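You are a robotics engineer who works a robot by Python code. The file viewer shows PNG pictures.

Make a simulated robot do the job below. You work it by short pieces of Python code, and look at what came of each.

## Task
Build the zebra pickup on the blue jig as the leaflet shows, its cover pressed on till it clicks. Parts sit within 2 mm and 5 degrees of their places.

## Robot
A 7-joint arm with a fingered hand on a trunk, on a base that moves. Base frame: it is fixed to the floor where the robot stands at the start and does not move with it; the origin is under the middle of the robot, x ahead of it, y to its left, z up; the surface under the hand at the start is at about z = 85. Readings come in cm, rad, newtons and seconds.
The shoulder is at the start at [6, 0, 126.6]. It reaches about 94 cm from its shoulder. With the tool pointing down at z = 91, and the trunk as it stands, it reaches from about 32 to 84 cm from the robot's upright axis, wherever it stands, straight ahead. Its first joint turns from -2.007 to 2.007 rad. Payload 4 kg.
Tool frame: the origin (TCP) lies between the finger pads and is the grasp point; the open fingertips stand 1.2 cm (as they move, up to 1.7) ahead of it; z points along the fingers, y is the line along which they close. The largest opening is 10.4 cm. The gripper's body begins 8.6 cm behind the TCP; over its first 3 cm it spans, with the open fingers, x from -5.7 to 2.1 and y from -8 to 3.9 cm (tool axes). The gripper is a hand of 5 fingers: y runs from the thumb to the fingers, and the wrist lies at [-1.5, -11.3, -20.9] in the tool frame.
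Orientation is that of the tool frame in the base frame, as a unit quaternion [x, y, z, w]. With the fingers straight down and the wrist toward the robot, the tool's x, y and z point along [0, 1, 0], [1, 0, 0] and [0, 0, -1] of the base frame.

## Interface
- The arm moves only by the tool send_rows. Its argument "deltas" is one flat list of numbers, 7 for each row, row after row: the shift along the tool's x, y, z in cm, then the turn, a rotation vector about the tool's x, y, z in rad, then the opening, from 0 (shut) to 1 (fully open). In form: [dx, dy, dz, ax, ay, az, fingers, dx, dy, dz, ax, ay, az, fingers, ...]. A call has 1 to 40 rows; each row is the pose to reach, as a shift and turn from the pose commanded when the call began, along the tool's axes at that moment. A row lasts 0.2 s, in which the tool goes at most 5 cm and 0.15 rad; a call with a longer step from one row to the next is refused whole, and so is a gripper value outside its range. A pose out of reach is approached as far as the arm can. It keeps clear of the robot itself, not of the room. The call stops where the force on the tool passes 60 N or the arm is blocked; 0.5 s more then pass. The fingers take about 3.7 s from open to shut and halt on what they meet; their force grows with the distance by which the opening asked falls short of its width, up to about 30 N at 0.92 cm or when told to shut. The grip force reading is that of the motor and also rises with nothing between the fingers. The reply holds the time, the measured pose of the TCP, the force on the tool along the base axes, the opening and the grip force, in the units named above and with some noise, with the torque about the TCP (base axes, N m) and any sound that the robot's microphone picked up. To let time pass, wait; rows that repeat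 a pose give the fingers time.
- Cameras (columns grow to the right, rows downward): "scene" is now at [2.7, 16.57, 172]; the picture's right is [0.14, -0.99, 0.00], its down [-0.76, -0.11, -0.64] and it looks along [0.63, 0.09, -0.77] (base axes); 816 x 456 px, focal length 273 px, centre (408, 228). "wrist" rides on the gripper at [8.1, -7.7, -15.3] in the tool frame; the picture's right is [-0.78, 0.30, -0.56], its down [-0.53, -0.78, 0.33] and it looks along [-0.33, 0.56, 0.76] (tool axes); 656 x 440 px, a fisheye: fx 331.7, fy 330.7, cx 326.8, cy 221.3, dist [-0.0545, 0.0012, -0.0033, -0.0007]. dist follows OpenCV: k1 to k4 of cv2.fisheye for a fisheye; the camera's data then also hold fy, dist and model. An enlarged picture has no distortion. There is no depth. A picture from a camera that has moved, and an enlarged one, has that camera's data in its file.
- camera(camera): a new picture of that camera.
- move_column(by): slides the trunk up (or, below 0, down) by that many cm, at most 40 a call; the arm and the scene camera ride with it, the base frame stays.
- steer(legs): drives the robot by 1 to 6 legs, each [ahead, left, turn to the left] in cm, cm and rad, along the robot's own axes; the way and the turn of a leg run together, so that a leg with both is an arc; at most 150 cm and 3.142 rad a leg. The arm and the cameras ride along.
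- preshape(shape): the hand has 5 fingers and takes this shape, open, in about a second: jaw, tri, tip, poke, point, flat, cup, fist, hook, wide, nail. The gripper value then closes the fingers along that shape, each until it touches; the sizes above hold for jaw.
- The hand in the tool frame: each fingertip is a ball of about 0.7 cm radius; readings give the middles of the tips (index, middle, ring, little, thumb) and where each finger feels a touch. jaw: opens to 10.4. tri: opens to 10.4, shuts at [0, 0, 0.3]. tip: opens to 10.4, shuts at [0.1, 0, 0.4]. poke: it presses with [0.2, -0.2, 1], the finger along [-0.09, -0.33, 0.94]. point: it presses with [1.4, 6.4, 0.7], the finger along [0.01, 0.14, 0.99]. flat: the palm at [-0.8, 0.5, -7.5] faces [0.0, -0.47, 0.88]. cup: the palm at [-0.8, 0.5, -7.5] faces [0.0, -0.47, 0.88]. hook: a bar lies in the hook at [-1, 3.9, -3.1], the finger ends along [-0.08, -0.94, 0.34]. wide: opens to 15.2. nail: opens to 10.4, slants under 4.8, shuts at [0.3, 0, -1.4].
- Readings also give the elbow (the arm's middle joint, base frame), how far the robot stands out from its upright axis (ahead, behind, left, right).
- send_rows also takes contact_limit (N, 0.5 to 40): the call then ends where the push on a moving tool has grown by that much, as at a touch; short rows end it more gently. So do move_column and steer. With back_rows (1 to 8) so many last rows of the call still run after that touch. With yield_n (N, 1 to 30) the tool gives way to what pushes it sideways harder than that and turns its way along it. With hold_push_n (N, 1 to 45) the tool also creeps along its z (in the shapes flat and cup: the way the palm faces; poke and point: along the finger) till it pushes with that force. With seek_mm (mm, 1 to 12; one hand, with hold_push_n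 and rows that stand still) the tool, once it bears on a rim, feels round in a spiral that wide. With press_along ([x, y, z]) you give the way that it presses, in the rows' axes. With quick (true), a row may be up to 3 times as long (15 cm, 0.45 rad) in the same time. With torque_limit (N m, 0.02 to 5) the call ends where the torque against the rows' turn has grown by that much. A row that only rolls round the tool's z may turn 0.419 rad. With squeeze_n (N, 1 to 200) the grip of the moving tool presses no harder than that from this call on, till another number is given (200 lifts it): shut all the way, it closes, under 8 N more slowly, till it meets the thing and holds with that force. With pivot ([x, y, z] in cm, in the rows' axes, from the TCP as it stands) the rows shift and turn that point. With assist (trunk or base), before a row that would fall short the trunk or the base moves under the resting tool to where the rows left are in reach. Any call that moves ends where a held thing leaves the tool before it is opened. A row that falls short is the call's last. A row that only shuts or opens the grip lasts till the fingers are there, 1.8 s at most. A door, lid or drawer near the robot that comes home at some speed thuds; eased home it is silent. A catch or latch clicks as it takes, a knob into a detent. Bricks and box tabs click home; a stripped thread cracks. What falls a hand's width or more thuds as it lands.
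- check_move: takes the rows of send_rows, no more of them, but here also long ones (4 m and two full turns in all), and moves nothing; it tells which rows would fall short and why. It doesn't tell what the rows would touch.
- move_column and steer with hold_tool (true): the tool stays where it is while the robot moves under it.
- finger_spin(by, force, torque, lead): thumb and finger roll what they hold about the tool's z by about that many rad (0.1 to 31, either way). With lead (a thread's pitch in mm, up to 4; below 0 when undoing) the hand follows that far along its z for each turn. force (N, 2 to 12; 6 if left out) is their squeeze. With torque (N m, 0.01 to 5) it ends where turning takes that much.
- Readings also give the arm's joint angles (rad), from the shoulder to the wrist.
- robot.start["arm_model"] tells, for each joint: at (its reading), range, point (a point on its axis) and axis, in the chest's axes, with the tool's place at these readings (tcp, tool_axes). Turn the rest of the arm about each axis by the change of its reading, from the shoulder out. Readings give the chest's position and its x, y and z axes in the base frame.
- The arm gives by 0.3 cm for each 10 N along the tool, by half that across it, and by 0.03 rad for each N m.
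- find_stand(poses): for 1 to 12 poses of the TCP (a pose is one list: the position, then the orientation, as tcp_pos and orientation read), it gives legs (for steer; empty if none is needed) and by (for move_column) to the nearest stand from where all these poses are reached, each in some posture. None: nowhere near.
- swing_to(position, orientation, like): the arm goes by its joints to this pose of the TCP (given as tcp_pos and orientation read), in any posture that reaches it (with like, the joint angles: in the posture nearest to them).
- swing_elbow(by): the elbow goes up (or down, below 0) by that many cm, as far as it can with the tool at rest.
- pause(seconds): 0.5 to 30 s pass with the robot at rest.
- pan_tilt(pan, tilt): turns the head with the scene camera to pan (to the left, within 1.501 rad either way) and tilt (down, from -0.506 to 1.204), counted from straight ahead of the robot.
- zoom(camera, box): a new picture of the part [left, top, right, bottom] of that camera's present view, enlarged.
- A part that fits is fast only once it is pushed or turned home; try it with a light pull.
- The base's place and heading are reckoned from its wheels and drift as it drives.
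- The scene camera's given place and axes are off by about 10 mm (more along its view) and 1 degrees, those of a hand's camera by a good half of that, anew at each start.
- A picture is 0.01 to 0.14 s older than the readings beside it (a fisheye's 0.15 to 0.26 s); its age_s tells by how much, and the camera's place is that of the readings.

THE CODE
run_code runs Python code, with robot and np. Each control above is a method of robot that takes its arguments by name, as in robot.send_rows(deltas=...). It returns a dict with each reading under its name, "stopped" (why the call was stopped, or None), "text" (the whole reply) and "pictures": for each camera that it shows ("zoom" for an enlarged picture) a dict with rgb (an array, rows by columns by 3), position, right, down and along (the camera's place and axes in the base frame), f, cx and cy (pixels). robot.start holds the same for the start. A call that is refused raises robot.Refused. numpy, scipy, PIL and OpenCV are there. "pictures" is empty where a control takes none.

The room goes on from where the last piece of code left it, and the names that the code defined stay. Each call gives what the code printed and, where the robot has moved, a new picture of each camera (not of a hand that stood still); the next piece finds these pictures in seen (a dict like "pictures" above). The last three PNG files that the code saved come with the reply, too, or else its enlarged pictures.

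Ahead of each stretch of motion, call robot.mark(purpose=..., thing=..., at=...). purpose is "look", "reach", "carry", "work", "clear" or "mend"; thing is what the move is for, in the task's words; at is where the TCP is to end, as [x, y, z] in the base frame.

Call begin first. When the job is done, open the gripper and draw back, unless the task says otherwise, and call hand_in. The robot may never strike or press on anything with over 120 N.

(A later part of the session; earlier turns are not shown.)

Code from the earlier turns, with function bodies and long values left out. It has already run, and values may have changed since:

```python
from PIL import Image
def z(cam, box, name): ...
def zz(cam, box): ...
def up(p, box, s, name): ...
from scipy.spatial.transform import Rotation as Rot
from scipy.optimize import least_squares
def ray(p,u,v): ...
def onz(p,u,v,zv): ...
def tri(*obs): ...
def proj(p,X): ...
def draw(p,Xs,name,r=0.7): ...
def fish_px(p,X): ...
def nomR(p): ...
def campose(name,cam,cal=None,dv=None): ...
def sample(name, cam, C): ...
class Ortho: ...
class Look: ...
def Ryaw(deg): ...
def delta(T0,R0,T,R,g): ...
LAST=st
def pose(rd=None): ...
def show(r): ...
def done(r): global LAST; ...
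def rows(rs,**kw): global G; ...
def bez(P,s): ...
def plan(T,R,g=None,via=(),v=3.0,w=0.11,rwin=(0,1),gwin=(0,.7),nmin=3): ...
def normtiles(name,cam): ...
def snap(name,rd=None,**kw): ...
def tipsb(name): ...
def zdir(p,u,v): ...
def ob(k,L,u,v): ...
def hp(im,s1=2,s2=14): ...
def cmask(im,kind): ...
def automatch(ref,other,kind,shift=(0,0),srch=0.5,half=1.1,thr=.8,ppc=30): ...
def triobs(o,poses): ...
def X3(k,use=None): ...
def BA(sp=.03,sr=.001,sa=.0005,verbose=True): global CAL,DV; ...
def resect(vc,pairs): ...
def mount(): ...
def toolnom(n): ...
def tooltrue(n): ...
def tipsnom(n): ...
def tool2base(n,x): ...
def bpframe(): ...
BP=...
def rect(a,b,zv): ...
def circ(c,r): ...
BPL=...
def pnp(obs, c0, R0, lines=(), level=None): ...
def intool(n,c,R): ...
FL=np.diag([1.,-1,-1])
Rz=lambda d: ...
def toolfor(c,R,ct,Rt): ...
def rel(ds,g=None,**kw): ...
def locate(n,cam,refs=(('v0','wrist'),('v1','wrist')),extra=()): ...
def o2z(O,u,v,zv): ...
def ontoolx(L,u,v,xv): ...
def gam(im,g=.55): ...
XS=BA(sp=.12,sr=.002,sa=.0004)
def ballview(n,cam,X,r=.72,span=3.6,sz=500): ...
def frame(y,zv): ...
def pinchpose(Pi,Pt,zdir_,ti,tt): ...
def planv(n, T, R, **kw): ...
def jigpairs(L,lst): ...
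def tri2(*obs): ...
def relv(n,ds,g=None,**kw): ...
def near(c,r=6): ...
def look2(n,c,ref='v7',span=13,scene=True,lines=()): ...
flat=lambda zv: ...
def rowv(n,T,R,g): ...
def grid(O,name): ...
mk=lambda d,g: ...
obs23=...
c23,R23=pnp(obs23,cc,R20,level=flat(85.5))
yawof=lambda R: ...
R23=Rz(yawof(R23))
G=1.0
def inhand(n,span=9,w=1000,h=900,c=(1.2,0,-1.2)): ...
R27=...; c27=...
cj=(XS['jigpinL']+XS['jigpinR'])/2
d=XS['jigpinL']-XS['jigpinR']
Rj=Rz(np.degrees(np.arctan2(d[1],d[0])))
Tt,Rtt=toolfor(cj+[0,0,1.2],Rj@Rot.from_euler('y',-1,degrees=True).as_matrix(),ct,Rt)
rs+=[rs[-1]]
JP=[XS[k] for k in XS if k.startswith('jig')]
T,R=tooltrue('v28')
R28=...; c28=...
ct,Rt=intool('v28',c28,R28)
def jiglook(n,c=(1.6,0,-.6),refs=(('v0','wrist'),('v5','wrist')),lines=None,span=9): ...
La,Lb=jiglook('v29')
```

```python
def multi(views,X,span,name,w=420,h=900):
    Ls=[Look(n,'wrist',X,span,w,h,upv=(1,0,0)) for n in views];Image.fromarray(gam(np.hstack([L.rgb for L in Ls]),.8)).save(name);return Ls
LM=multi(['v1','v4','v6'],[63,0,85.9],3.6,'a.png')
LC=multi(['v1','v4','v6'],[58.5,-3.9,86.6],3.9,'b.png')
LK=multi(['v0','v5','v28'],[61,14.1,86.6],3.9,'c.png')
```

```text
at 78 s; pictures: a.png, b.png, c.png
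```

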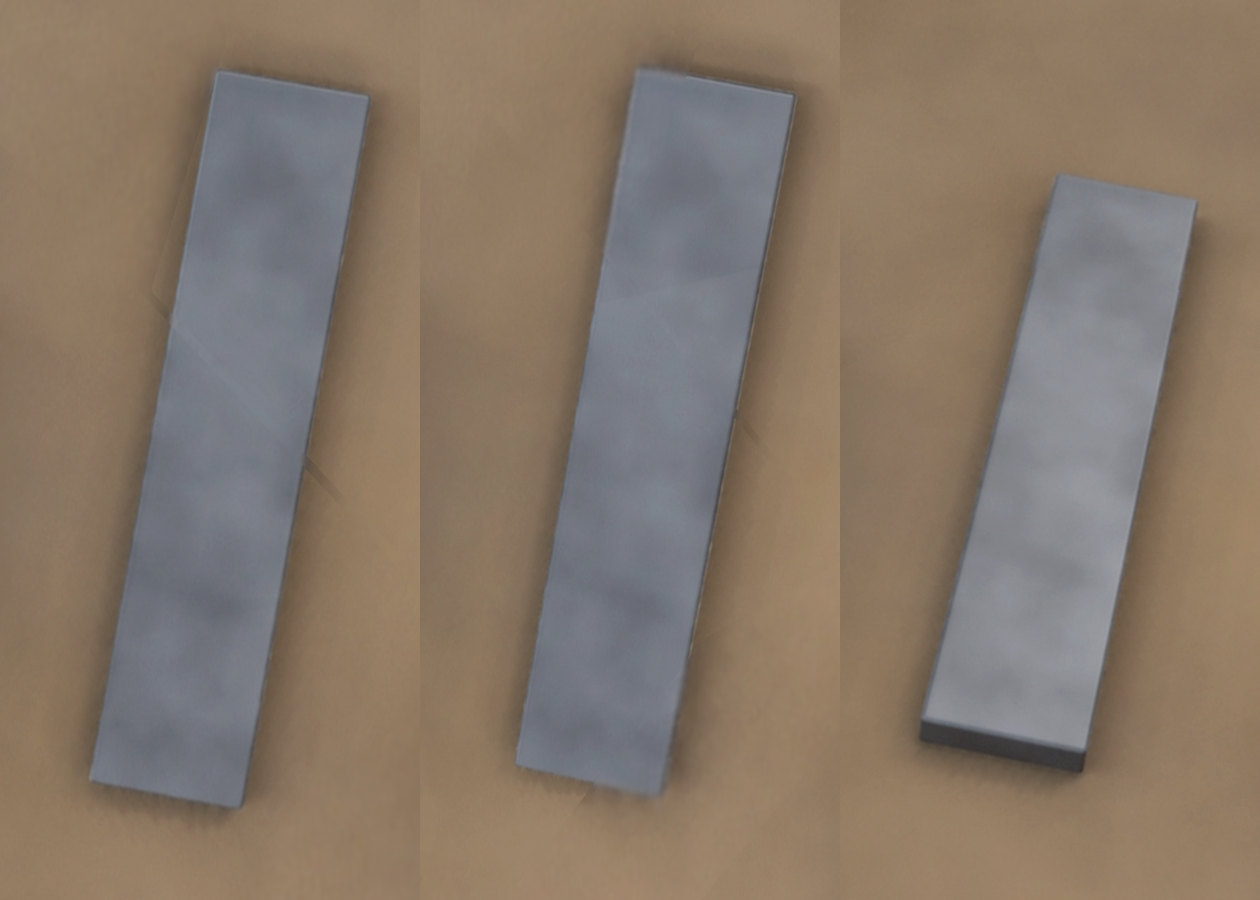

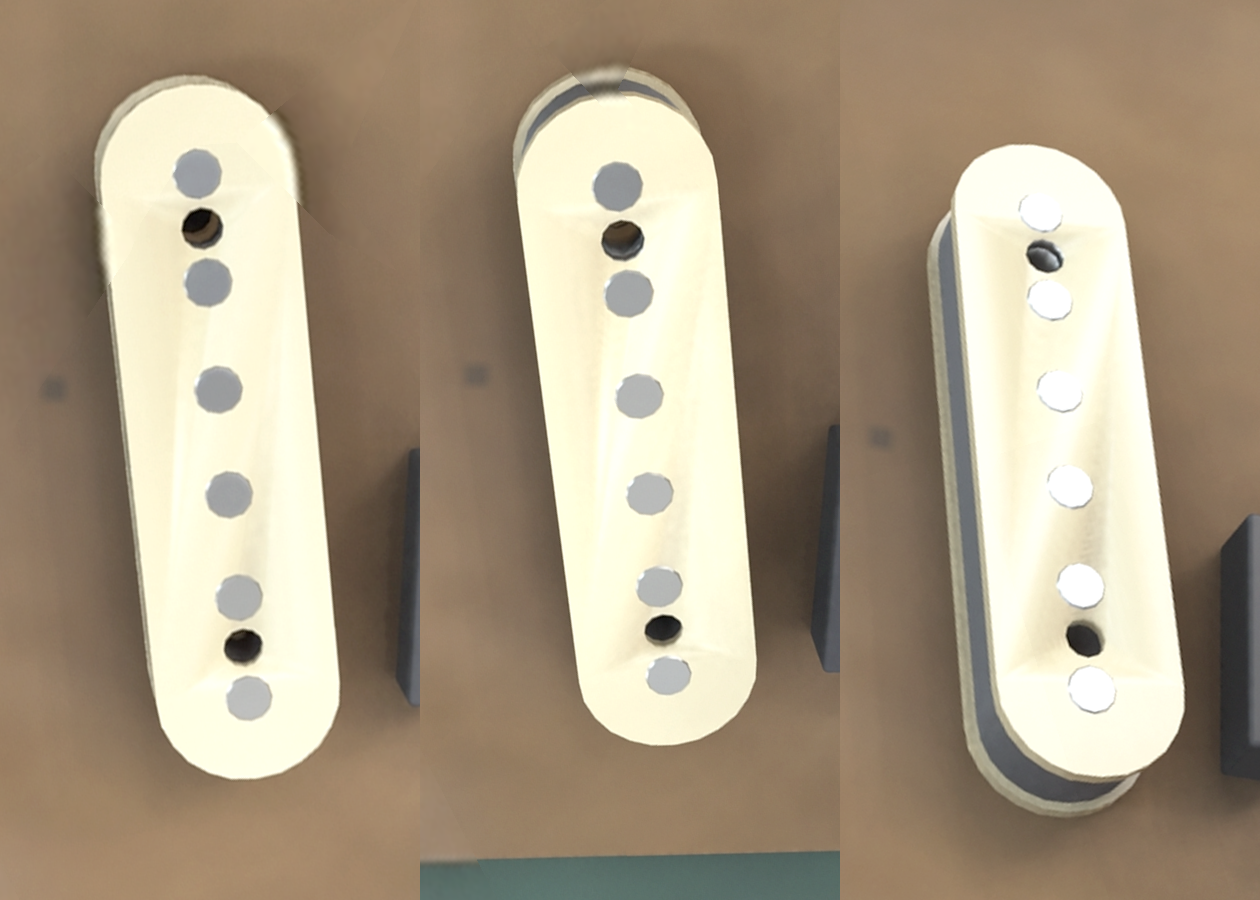

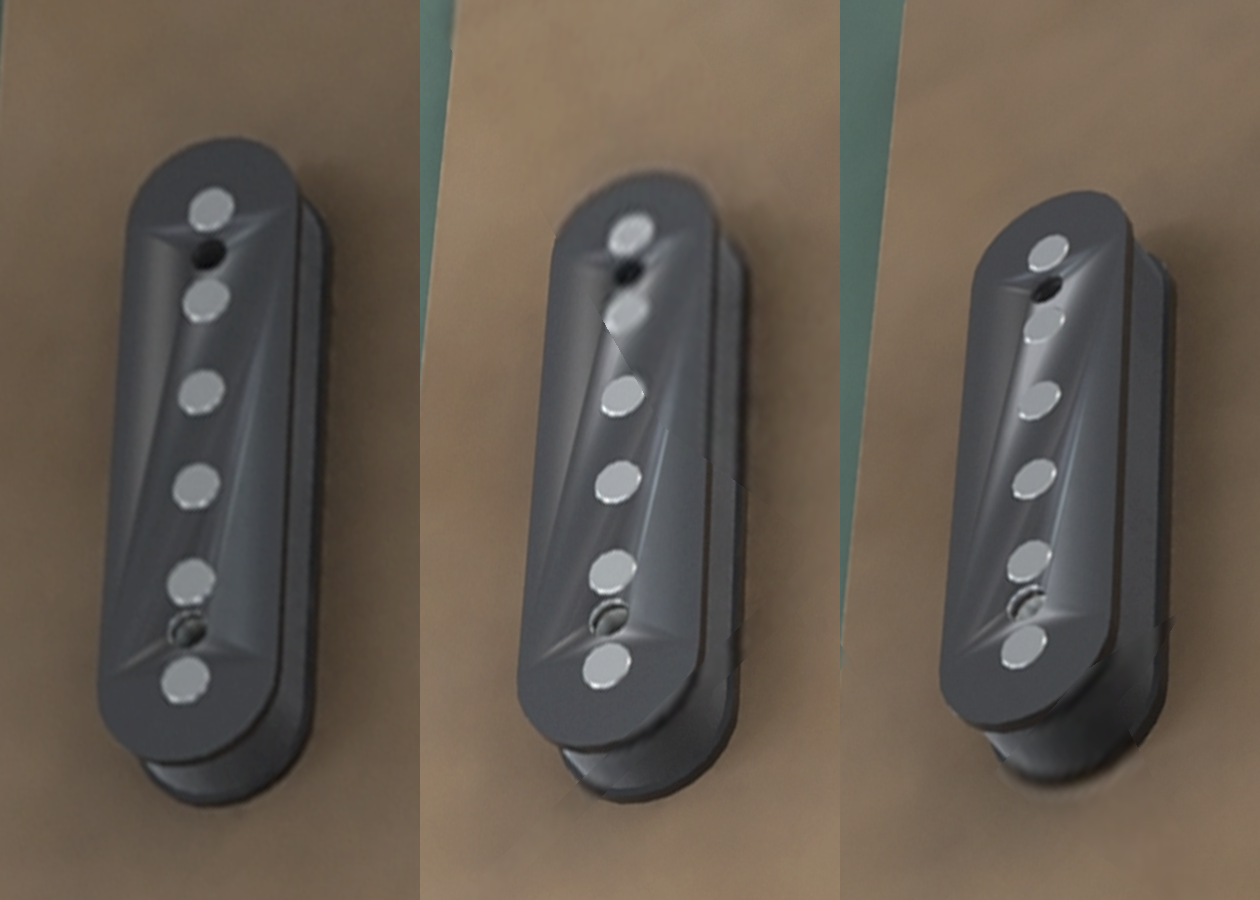

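```python
def t3(Ls,uvs,w=420): return tri2(*[(L,(uv[0]-i*w,uv[1])) for i,(L,uv) in enumerate(zip(Ls,uvs)) if uv])
M={k:t3(LM,u) for k,u in {'fl':[(217,70),(636,67),(1057,175)],'fr':[(369,96),(795,94),(1197,200)],'nl':[(90,780),(516,765),(922,718)],'nr':[(241,807),(662,796),(1087,752)]}.items()}
for k in M: print(k,*M[k])
M={k:v[0] for k,v in M.items()};cm=np.mean(list(M.values()),0);d=M['fl']+M['fr']-M['nl']-M['nr'];Rm=Rz(np.degrees(np.arctan2(d[1],d[0])))
print('magnet',cm,yawof(Rm),np.linalg.norm(d)/2,np.linalg.norm(M['fl']-M['fr']+M['nl']-M['nr'])/2)
def height(L,uv,X):
    o,R=campose(L.name,L.cam);d=R@L.dir(*uv);s=((X-o)[:2]@d[:2])/(d[:2]@d[:2]);return o+s*d
print('mag bottom',height(LM[2],(1083-840,772),M['nr']))
C={k:t3(LC,u) for k,u in {'p1':[(197,173),(618,186),(1041,212)],'h1':[(202,228),(623,240),(1045,256)],'p3':[(218,389),(639,395),(1060,390)],'h2':[(243,647),(663,629),(1085,638)],'p6':[(249,698),(668,675),(1092,689)],'e1':[(187,84),None,(1033,145)],'e2':[(257,778),(676,745),(1105,776)]}.items()}
for k in C: print(k,*C[k])
C={k:v[0] for k,v in C.items()};ccr=(C['h1']+C['h2'])/2;d=C['p1']-C['p6'];Rcr=Rz(np.degrees(np.arctan2(d[1],d[0])));print('cream',ccr,yawof(Rcr),np.linalg.norm(d),np.linalg.norm(C['h1']-C['h2']),np.linalg.norm(C['e1']-C['e2']))
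print('width',[(LC[1].onz(u-420,v,ccr[2])-ccr)@Rcr for u,v in[(547,420),(738,420)]],'hole',[(LC[0].onz(u,v,ccr[2])-ccr)@Rcr for u,v in[(182,228),(223,228)]])
K={k:t3(LK,u) for k,u in {'p1':[(211,208),(631,233),(1048,252)],'p3':[(201,391),(622,396),(1039,400)],'p4':[(196,485),(618,482),(1034,478)],'p6':[(185,679),(607,665),(1024,646)]}.items()}
for k in K: print(k,*K[k])
K={k:v[0] for k,v in K.items()};cbk=np.mean(list(K.values()),0);d=K['p1']-K['p6'];Rbk=Rz(np.degrees(np.arctan2(d[1],d[0])));print('black',cbk,yawof(Rbk),np.linalg.norm(d))
L23=obs23[0][0];print('inner',[(L23.onz(u,v,85.5)-c23)@R23 for u,v in[(281,617),(418,753),(694,272),(831,383),(238,581),(462,797)]])
```

```text
fl [66.231 -0.06  85.953] [0.008, 0.004, 0.001]
fr [66.01  -1.364 85.967] [0.009, 0.008, 0.004]
nl [60.154  1.018 85.979] [0.013, 0.01, 0.004]
nr [59.928 -0.286 85.964] [0.019, 0.009, 0.002]
magnet [63.081 -0.173 85.966] -10.055778621725471 6.174394478946951 1.3229945521214705
mag bottom [59.928 -0.286 85.665]
p1 [61.086 -3.779 86.705] [0.008, 0.007, 0.004]
h1 [60.586 -3.824 86.692] [0.006, 0.006, 0.003]
p3 [59.099 -3.968 86.704] [0.005, 0.005, 0.003]
h2 [56.602 -4.21  86.664] [0.004, 0.005, 0.004]
p6 [56.103 -4.26  86.7  ] [0.001, 0.004, 0.005]
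e1 [61.883 -3.689 86.696] [0.006, 0.004]
e2 [55.299 -4.35  86.721] [0.014, 0.002, 0.01]
cream [58.594 -4.017 86.678] 5.522740854649728 5.005715046386295 4.0032381565567405 6.617512080313405
width [array([0.362, 0.855, 0.   ]), array([ 0.12 , -0.892,  0.   ])] hole [array([2.021, 0.186, 0.   ]), array([ 1.98 , -0.185,  0.   ])]
p1 [63.567 14.039 86.737] [0.006, 0.006, 0.006]
p3 [61.553 14.132 86.741] [0.012, 0.009, 0.006]
p4 [60.531 14.163 86.768] [0.018, 0.013, 0.009]
p6 [58.553 14.268 86.752] [0.016, 0.012, 0.007]
black [61.051 14.151 86.75 ] -2.619149542502368 5.01908384681662
inner [array([ 3.151, -1.077, -0.003]), array([ 3.144,  1.06 , -0.003]), array([-3.169, -1.088, -0.003]), array([-3.179,  1.039, -0.003]), array([ 3.205, -1.719, -0.003]), array([ 3.145,  1.717, -0.003])]
at 78 s; pictures: none, as the robot has not moved
```

```python
LV=[Look(n,'wrist',[63,6.6,87],10,700,500,upv=(1,0,0)) for n in('v1','v4','v6','v5')]
Image.fromarray(gam(np.vstack([np.hstack([LV[0].rgb,LV[1].rgb]),np.hstack([LV[2].rgb,LV[3].rgb])]),.8)).save('a.png')
F1=Look('v25','wrist',tool2base('v25',[0,0,-2]),13,1200,800);F2=Look('v25','scene',tool2base('v25',[0,0,-2]),13,900,900)
Image.fromarray(gam(F1.rgb,.7)).save('b.png');Image.fromarray(gam(F2.rgb,.7)).save('c.png')
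```

```text
at 78 s; pictures: a.png, b.png, c.png
```

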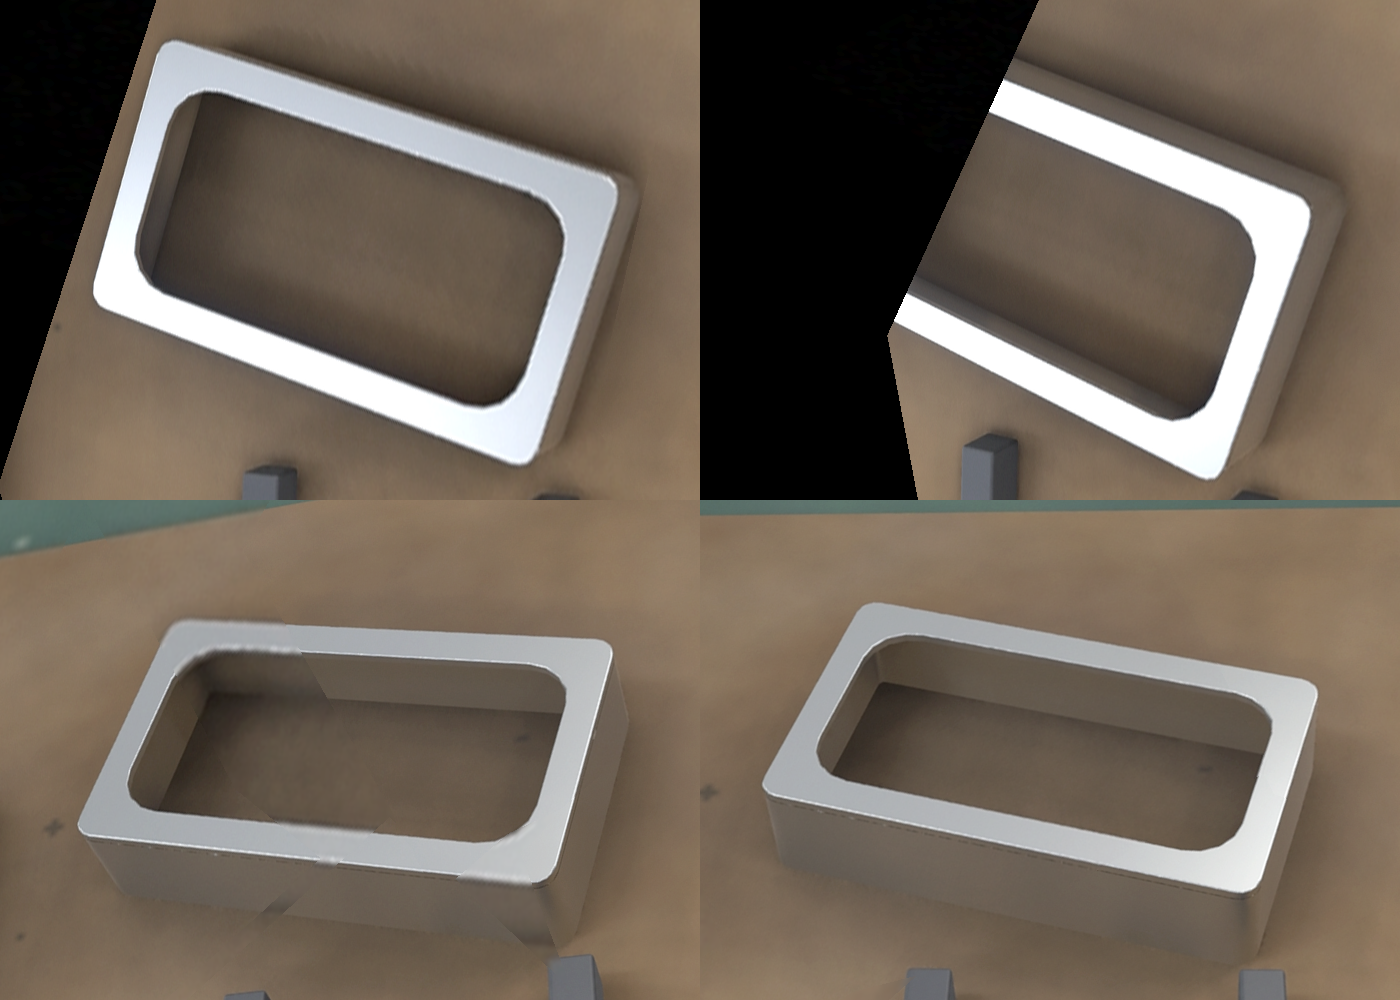

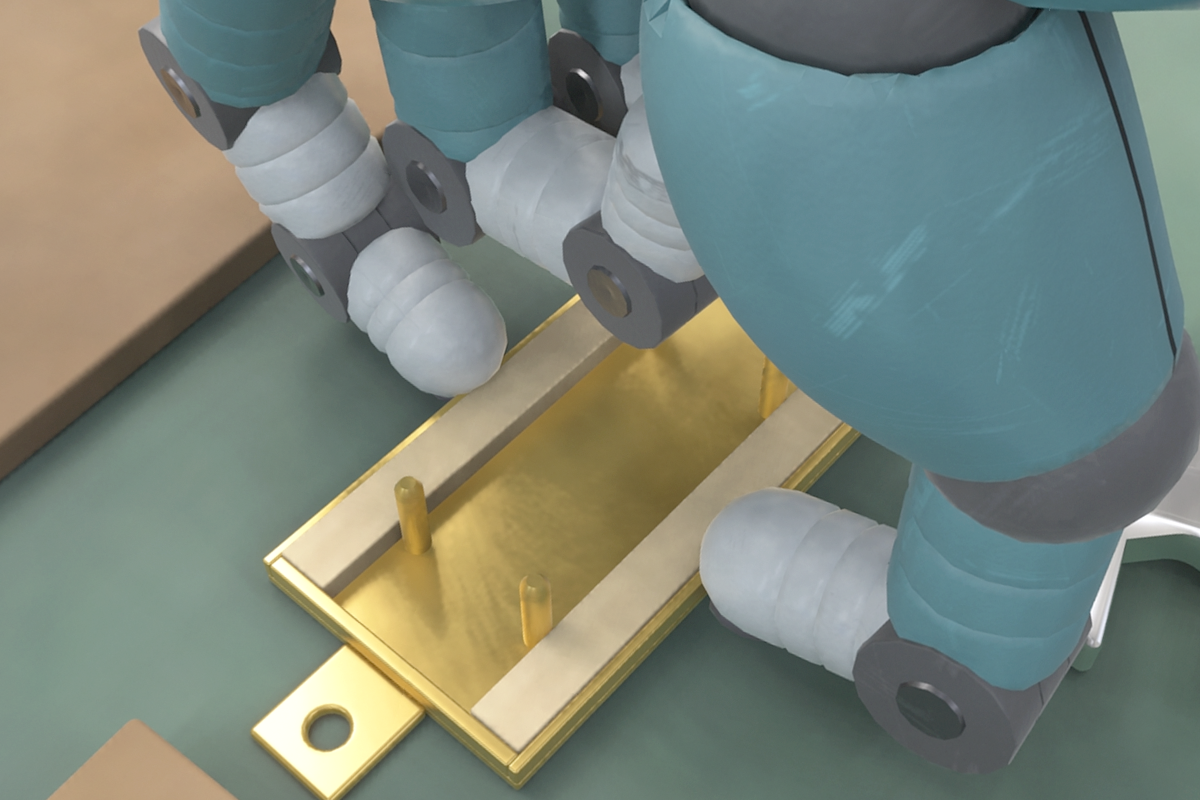

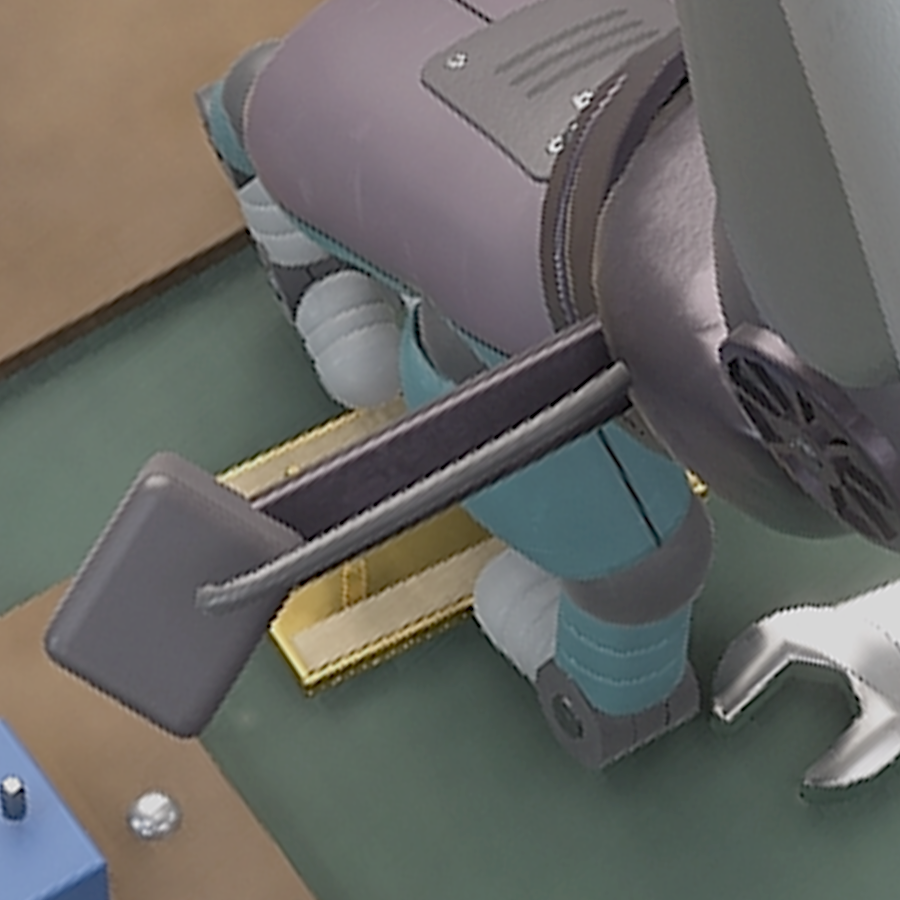

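```python
E={'far':[(0,(200,46)),(0,(580,162)),(1,(1005,80)),(1,(1280,189)),(2,(310,626)),(2,(585,638)),(3,(900,606)),(3,(1290,676))],
'near':[(0,(130,317)),(0,(490,454)),(1,(900,325)),(1,(1180,469)),(2,(110,837)),(2,(440,872)),(3,(790,800)),(3,(1210,888))],
'left':[(0,(152,75)),(0,(99,270)),(2,(88,805)),(2,(157,650)),(3,(771,768)),(3,(848,625))],
'right':[(0,(611,210)),(0,(542,430)),(1,(1303,238)),(1,(1232,450)),(2,(608,668)),(2,(560,850)),(3,(1313,712)),(3,(1266,865))]}
def f(x):
    c=x[:3];R=Rz(x[3]);r=[]
    for k,l in E.items():
        for i,(u,v) in l:
            p=(LV[i].onz(u-700*(i%2),v-500*(i//2),c[2])-c)@R
            r.append({'far':-p[1]-x[5],'near':p[1]-x[5],'left':p[0]-x[4],'right':-p[0]-x[4]}[k])
    return r
s=least_squares(f,[63,6.6,87.3,71,3.5,2]);print(s.x,np.abs(s.fun).max())
ccv=s.x[:3];Rcv=Rz(s.x[3]);CVa,CVb=s.x[4:]
print('cover corners in magnet frame',(ccv+rect(CVa,CVb,0)[:4]@Rcv.T-cm)@Rm)
print('cream tip',(C['e1']-cm)@Rm,(ccr+Rcr@[2.435,0,0]-cm)@Rm)
print('window',[(LV[0].onz(u,v,ccv[2])-ccv)@Rcv for u,v in[(380,143),(310,349),(150,190),(547,305)]])
print('inner wall foot',[(LV[3].onz(u-700,v-500,85.66)-ccv)@Rcv for u,v in[(882,682),(1100,722),(855,733)]])
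T,R=tooltrue('v25');print('thumb disc',(tri2((F1,(930,709)),(F2,(568,717)))[0]-T)@R)
grid(Ortho('v5','wrist',[66,0,85.1],(44,22),26),'a.png')
```

```text
[63.078  6.671 87.207 72.621  3.562  2.078] 0.04695924484705394
cover corners in magnet frame [[-2.805 10.536  1.242]
 [ 1.317 10.007  1.242]
 [ 0.409  2.94   1.242]
 [-3.713  3.47   1.242]]
cream tip [-0.565 -3.671  0.73 ] [-1.401 -3.914  0.713]
window [array([-0.138, -1.549,  0.   ]), array([-0.005,  1.564,  0.   ]), array([3.097, 0.149, 0.   ]), array([-3.093, -0.143,  0.   ])]
inner wall foot [array([ 3.379, -1.892, -1.547]), array([-0.217, -1.92 , -1.547]), array([ 3.383, -0.725, -1.547])]
thumb disc [ 0.779 -4.774 -2.14 ]
at 78 s; pictures: a.png
```

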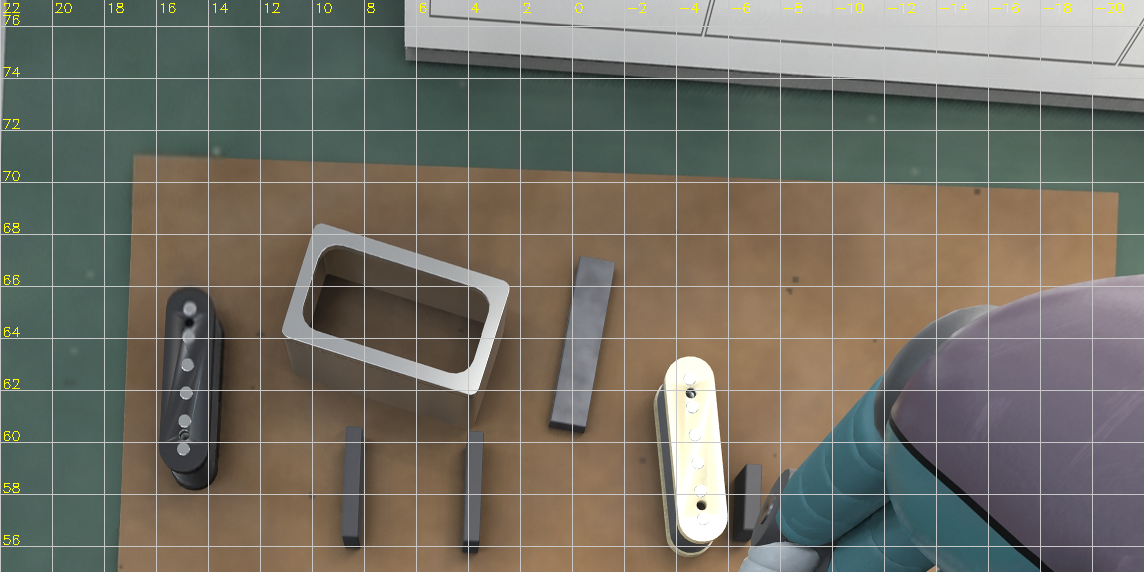

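```python
T,R=tooltrue('v29')
robot.mark(purpose='clear',thing='baseplate',at=(T+[0,0,2.2]).round(2).tolist())
rows([rowv('v29',T,R,.44),rowv('v29',T+[0,0,.1],R,.44)],squeeze_n=200)
Rg=Rm@Rz(180)@FL
Tg=cm+Rm@[1.55,0,0]-Rg@[.22,-.08,0];Tg[2]=85.0
robot.mark(purpose='reach',thing='magnet',at=Tg.round(2).tolist())
pre=Tg+[0,0,1.5]
rs=planv('v29',pre,Rg,g=.225,via=[T+[0,0,7],pre+[-2,0,8],pre+[0,0,3]],w=.13,rwin=(.12,.92),gwin=(.3,.6));print(len(rs));rs+=[rs[-1]]
rows(rs)
ML=[rect(3.087,.661,0),rect(3.087,.661,-.3)]
La,B=look2('v30',cm+Rm@[1,0,0],ref='v1',lines=[cm+l@Rm.T for l in ML]);print('tips in magnet',(tipsb('v30')[[0,4]]-cm)@Rm)
Look('v30','scene',cj,13,1000,700).save('b.png',JP[:2],lines=[cj+l@Rj.T for l in BPL]);Look('v30','scene',cm,16,900,700).save('c.png');
```

```text
stopped: None | t 79.3 tcp [45.11 -0.93 88.26] rpy [14.019  1.714 -2.647] F [0.2, 0.7, 0.4] tq [-0.02, -0.01, -0.02] open 4.6 ff 0.1
   fingertips: [[0.07, 3.08, -1.29], [-0.71, -0.44, -4.78], [-2.61, -0.61, -5.53], [-3.67, -0.87, -6.19], [0.1, -3.17, -1.43]]
   joint angles: [0.241, 1.07, -0.002, 2.129, -0.483, -0.71, 0.363]
   elbow: [35.91, -7.32, 143.41]
   joints allow a turn about the tool's z of: [4.014, -5.585]
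   robot x, y, heading: [-0.45, -0.21, -0.001]
21
stopped: None | t 84.2 tcp [64.69 -0.24 86.56] rpy [-0.084 -0.353 79.902] F [-0.5, 0.6, -0.4] tq [-0.01, 0.03, -0.01] open 2.28 ff 0.0
   fingertips: [[0.25, 1.86, -1.26], [-0.93, -0.42, -4.75], [-2.49, -0.71, -5.53], [-3.68, -0.77, -6.16], [0.25, -1.99, -1.44]]
   joint angles: [0.19, 1.4, -0.017, 0.962, -2.304, -0.986, 0.998]
   elbow: [39.9, -6.56, 132.62]
   joints allow a turn about the tool's z of: [0.873, -0.873]
   robot x, y, heading: [-0.45, -0.21, -0.001]
('v30', 'wrist') shift [0.282 0.001 0.102] rot [-0.176  0.426  0.051] n 17 med mrad 1.357886619086551
('v30', 'scene') shift [0.057 0.015 0.082] rot [0.016 0.045 0.005] n 167 med mrad 0.2336999589614536
tips in magnet [[ 1.507  2.215  1.925]
 [ 1.504 -1.635  2.109]]
at 84 s; pictures: scene, wrist, a.png, b.png, c.png
```

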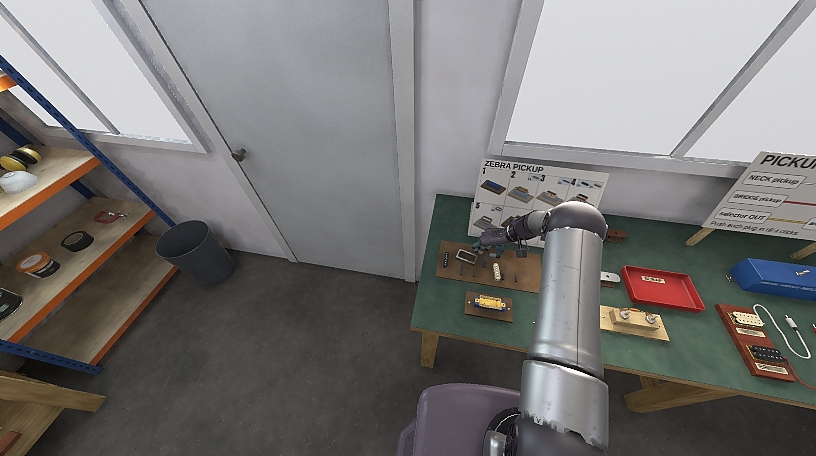

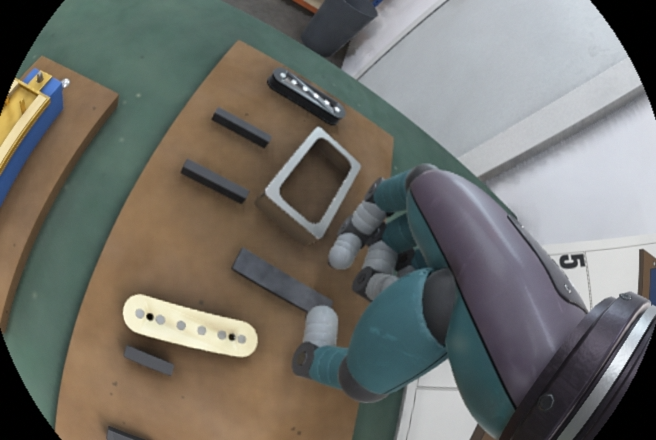

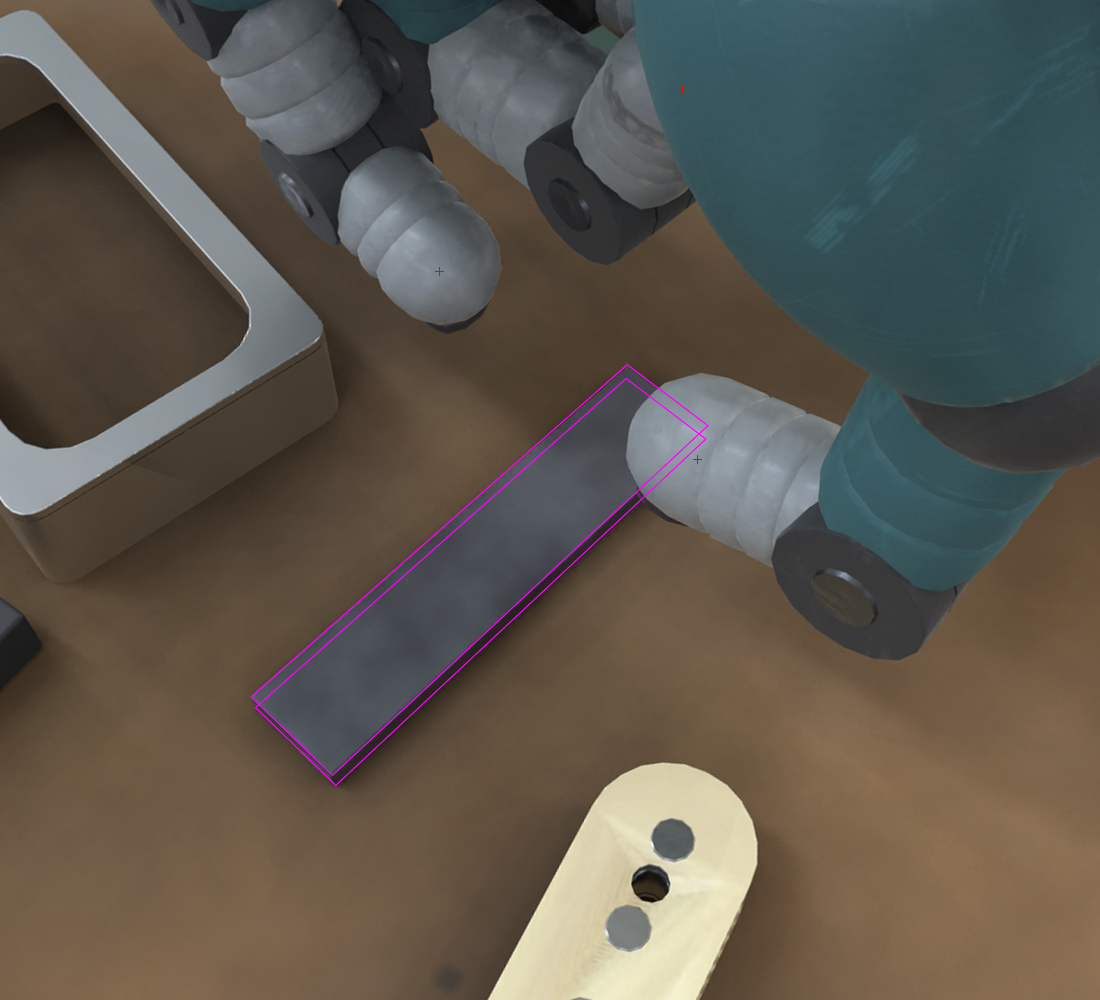

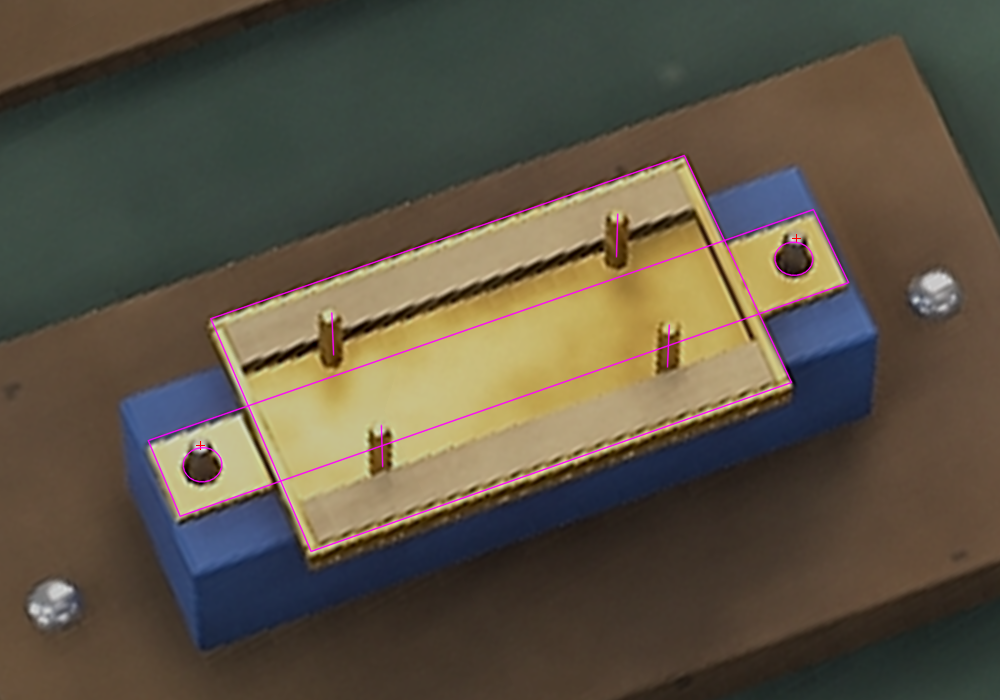

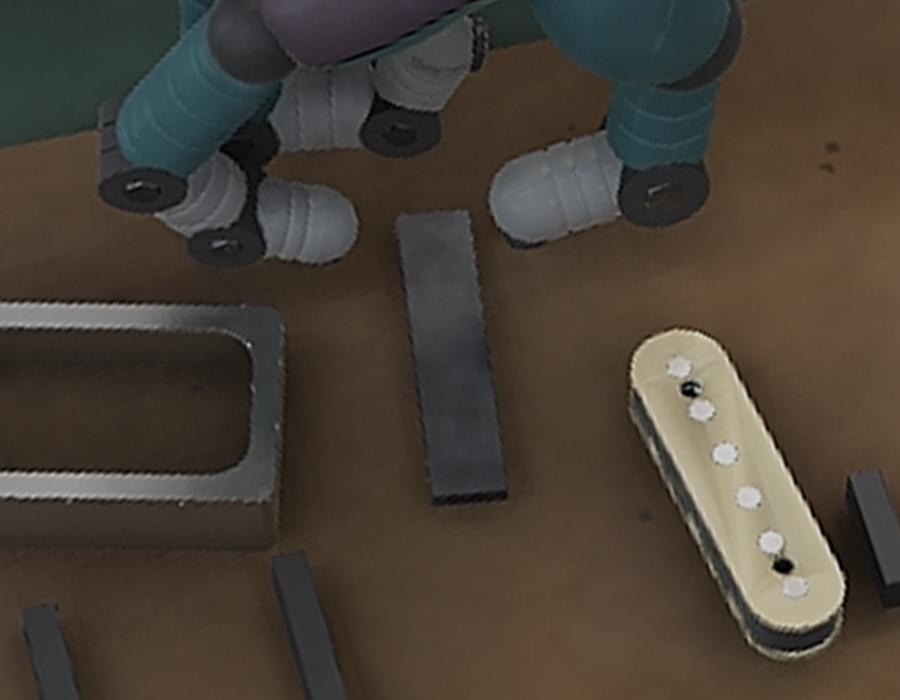

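```python
locate('v30','wrist',refs=(('v1','wrist'),('v0','wrist'),('v6','wrist'),('v5','wrist')),extra=[(C['p1'],La.dir(672,840)),(C['h1'],La.dir(651,884)),(M['nl'],La.dir(251,696)),(M['nr'],La.dir(331,776))])
tb=tipsb('v30');tm=(tb[[0,4]]-cm)@Rm;print(tm)
Lc=Look('v30','scene',cm,16,900,700)
print([(tri2((La,a),(Lc,b))[0]-cm)@Rm for a,b in[((441,266),(319,227)),((699,446),(532,202))]])
dy=-tm[:,1].mean()-.05;dx=1.58-tm[:,0].mean();dz=-(tm[:,2].mean()-.47)
R=tooltrue('v30')[1];g0=G
mk=lambda d,g:list(R.T@Rm@np.array(d,float))+[0,0,0,g]
rows([mk([dx,dy,dz*.25],g0),mk([dx,dy,dz*.6],g0),mk([dx,dy,dz*.85],g0)],contact_limit=3)
if not LAST['stopped']:
    rows([mk([0,0,-.08],g0)]*3+[mk([0,0,-.08],0)],hold_push_n=3,squeeze_n=5)
```

```text
('v30', 'wrist') shift [ 0.184 -0.042  0.093] rot [-0.026  0.081  0.046] n 155 med mrad 0.8282014015475684
[[ 1.493  2.205  1.988]
 [ 1.489 -1.645  2.158]]
[array([1.496, 2.174, 2.089]), array([ 1.576, -1.583,  2.238])]
stopped: None | t 85.3 tcp [64.87 -0.51 85.22] rpy [-0.084 -0.353 79.902] F [-0.2, -0.4, 0.1] tq [0.01, 0.02, 0.04] open 2.28 ff 0.1
   fingertips: [[0.25, 1.86, -1.26], [-0.93, -0.42, -4.75], [-2.49, -0.71, -5.53], [-3.68, -0.77, -6.16], [0.25, -1.99, -1.44]]
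   joint angles: [0.195, 1.44, -0.023, 0.923, -2.299, -0.99, 0.991]
   elbow: [40.05, -6.71, 131.07]
   joints allow a turn about the tool's z of: [0.873, -0.698]
   robot x, y, heading: [-0.45, -0.21, -0.001]
stopped: None | t 87.5 tcp [64.83 -0.45 85.  ] rpy [-0.094 -0.238 79.788] F [-0.4, 0.1, 2.4] tq [0.04, 0.01, 0.03] open 0.95 ff 4.5
   mean force: [0.1, 0.68, 2.3]
   fingertips: [[0.37, 1.04, -1.43], [-0.91, -0.41, -5.27], [-2.52, -0.62, -6.09], [-3.63, -0.84, -6.57], [0.31, -1.42, -1.46]]
   touch: [[0.23, 0.81, -0.71], -, -, -, [-0.06, -0.81, -0.95]]
   joint angles: [0.194, 1.449, -0.024, 0.916, -2.295, -0.988, 0.99]
   elbow: [40.05, -6.66, 130.87]
   joints allow a turn about the tool's z of: [0.873, -0.698]
   robot x, y, heading: [-0.45, -0.21, -0.001]
at 87 s; pictures: scene, wrist
```

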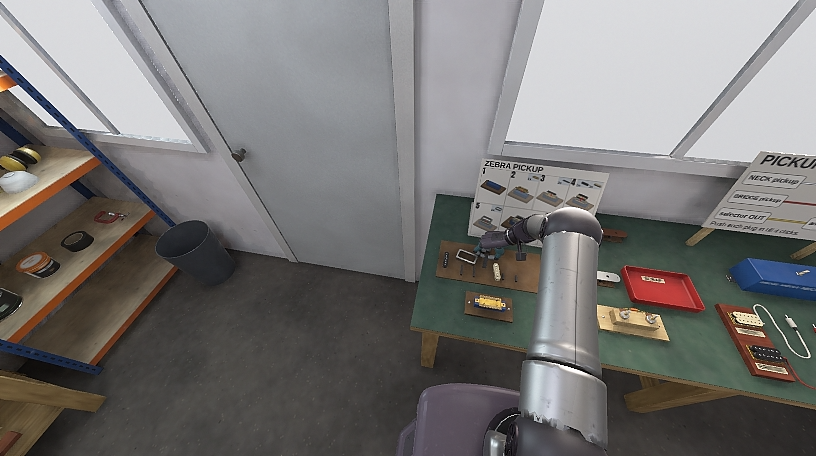

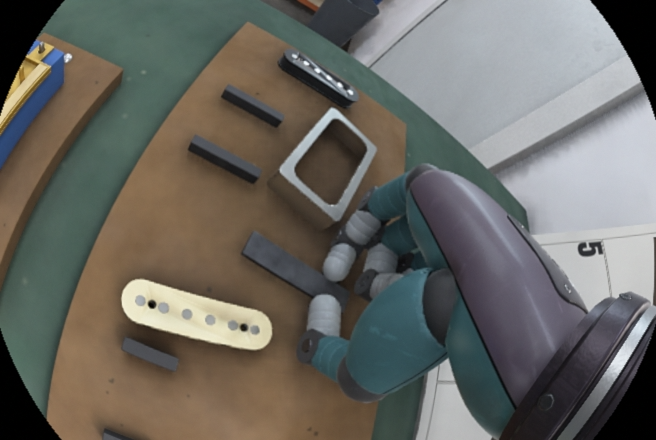

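```python
robot.mark(purpose='work',thing='magnet',at=[66.7,-.8,85.2])
rows([mk([.05,0,.15],0),mk([.5,0,.2],0),mk([1.2,0,.2],0),mk([1.75,0,.2],0),mk([1.9,0,.2],0)])
robot.mark(purpose='reach',thing='magnet',at=[64.9,-.5,85.0])
g=.225
rows([mk([0,0,0],g),mk([-.3,0,.1],g),mk([-.9,0,.15],g),mk([-1.5,0,.15],g),mk([-1.8,0,.1],g),mk([-1.8,0,.1],g)],squeeze_n=200)
cm2=cm+Rm@[1.9,0,0]
TR=(('v1','wrist'),('v0','wrist'),('v6','wrist'),('v5','wrist'))
snap('v31');locate('v31','wrist',refs=TR);locate('v31','scene',refs=[('v0','scene')])
La=inhand('v31').save('a.png',list(tipsb('v31')),lines=[cm2+l@Rm.T for l in ML]);Lb=Look('v31','scene',cm2,12,900,700).save('b.png',lines=[cm2+l@Rm.T for l in ML[:1]])
print('tips in magnet',(tipsb('v31')[[0,4]]-cm2)@Rm)
```

```text
stopped: None | t 88.9 tcp [66.64 -0.67 85.03] rpy [ 0.02  -0.228 79.902] F [0.4, 0.5, -1.3] tq [-0.03, 0.0, 0.02] open 0.91 ff 5.1
   fingertips: [[0.37, 1.04, -1.43], [-0.94, -0.25, -5.7], [-2.48, -0.64, -6.26], [-3.72, -0.6, -6.87], [0.21, -1.38, -1.5]]
   touch: [[0.09, 0.56, -0.88], -, -, -, [0.04, -0.75, -0.85]]
   joint angles: [0.183, 1.496, -0.045, 0.798, -2.304, -1.042, 1.047]
   elbow: [40.08, -6.26, 128.99]
   joints allow a turn about the tool's z of: [3.491, -0.524]
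   robot x, y, heading: [-0.45, -0.21, -0.001]
stopped: None | t 91.1 tcp [64.82 -0.43 85.11] rpy [-0.095 -0.238 80.368] F [0.4, -0.5, 0.0] tq [0.0, 0.01, 0.01] open 2.29 ff 0.1
   fingertips: [[0.34, 1.92, -1.22], [-0.91, -0.42, -4.87], [-2.51, -0.72, -5.49], [-3.64, -0.8, -6.2], [0.17, -1.89, -1.47]]
   joint angles: [0.187, 1.449, -0.038, 0.909, -2.288, -1.002, 0.986]
   elbow: [39.99, -6.2, 130.78]
   joints allow a turn about the tool's z of: [0.873, -0.698]
   robot x, y, heading: [-0.45, -0.21, -0.001]
('v31', 'wrist') shift [ 0.02  -0.025 -0.013] rot [-0.004  0.084 -0.083] n 117 med mrad 0.9034266886504553
('v31', 'scene') shift [ 0.02  -0.052  0.048] rot [0.054 0.019 0.016] n 156 med mrad 0.21888631701631167
tips in magnet [[-0.237  1.951  0.327]
 [-0.046 -1.859  0.566]]
at 91 s; pictures: scene, wrist, a.png, b.png
```

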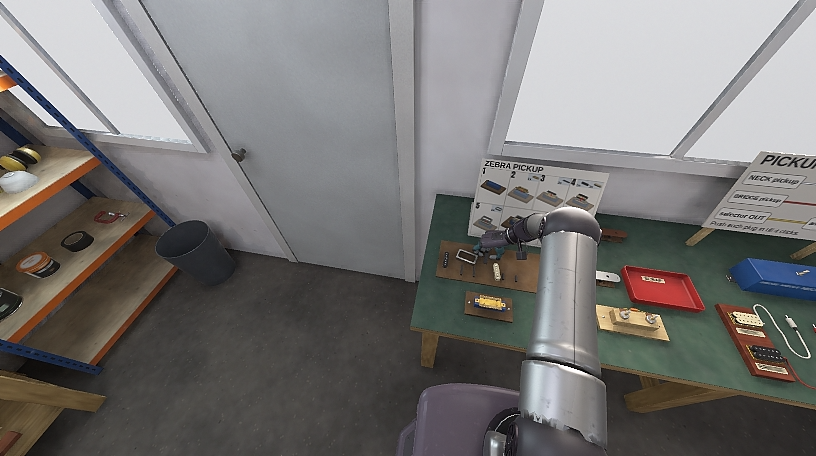

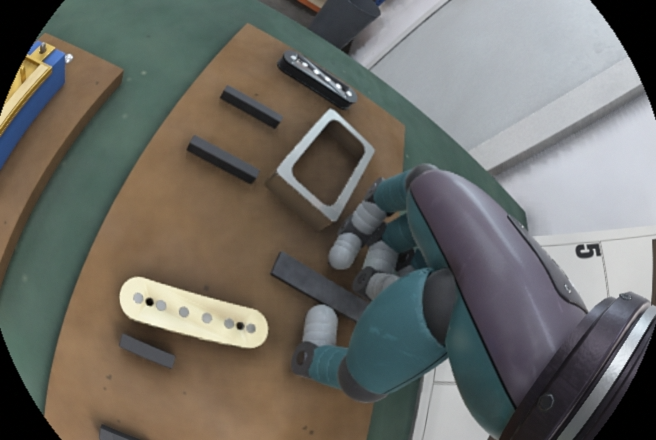

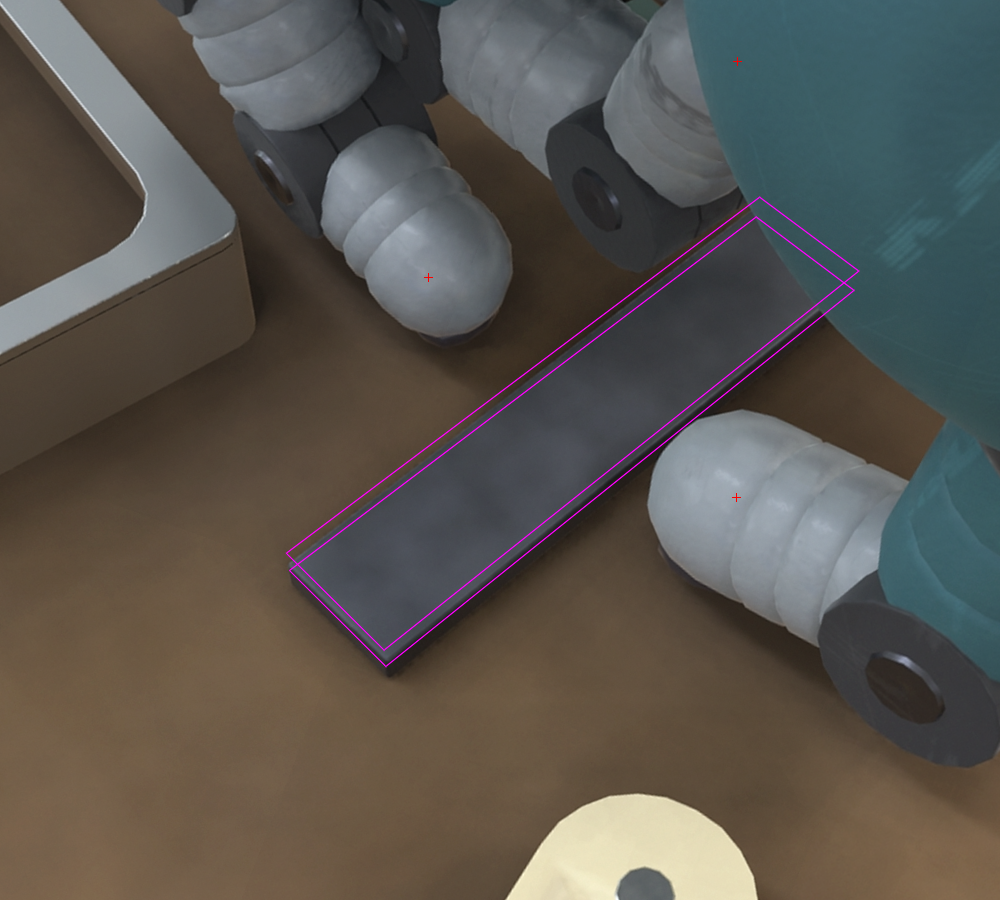

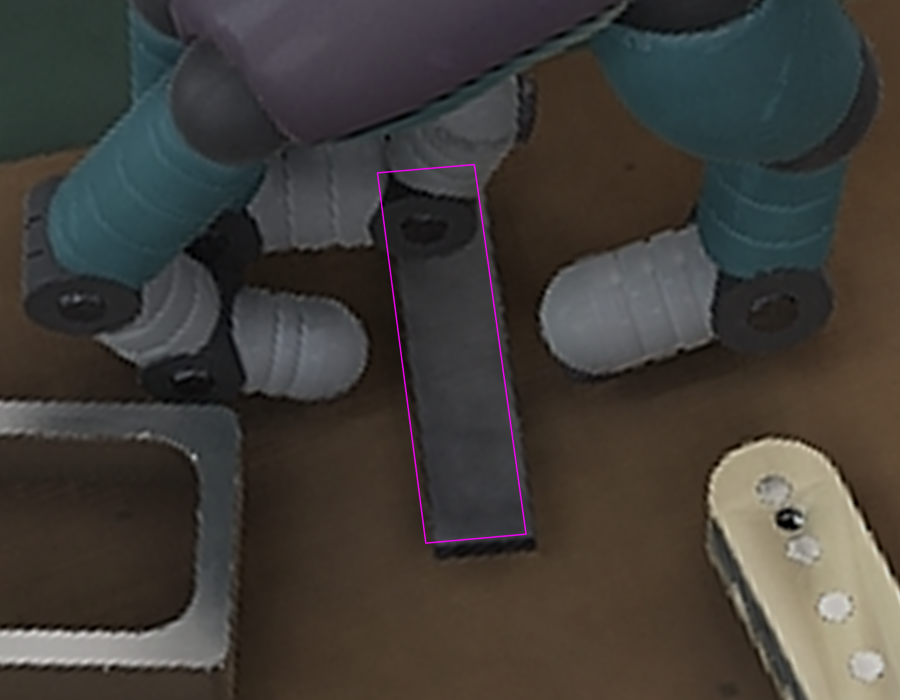

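```python
g0=G
rows([[.1,0,0.03,-.015,0,0,g0]]*3+[[.1,0,0.03,-.015,0,0,0]]*2,hold_push_n=3.5,squeeze_n=5)
snap('v32',scene=False);locate('v32','wrist',refs=TR)
La=inhand('v32',span=8,c=(.5,0,-1));Image.fromarray(gam(La.rgb,.6)).save('a.png')
```

```text
stopped: None | t 93.5 tcp [64.96 -0.56 84.92] rpy [-0.38  -0.952 80.362] F [0.2, 0.0, 3.9] tq [0.01, -0.02, 0.02] open 0.88 ff 4.9
   mean force: [0.42, 0.09, 3.38]
   fingertips: [[0.45, 1.13, -1.46], [-0.89, -0.31, -5.38], [-2.52, -0.62, -6.18], [-3.71, -0.71, -6.68], [0.28, -1.36, -1.54]]
   touch: [[0.18, 0.73, -0.78], -, -, -, [0.12, -0.83, -0.82]]
   joint angles: [0.194, 1.454, -0.031, 0.909, -2.279, -1.002, 0.972]
   elbow: [40.03, -6.7, 130.76]
   joints allow a turn about the tool's z of: [0.873, -0.698]
   robot x, y, heading: [-0.45, -0.21, -0.001]
('v32', 'wrist') shift [ 0.045 -0.042  0.017] rot [ 0.001 -0.08  -0.005] n 99 med mrad 0.8395320508099824
at 94 s; pictures: scene, wrist, a.png
```

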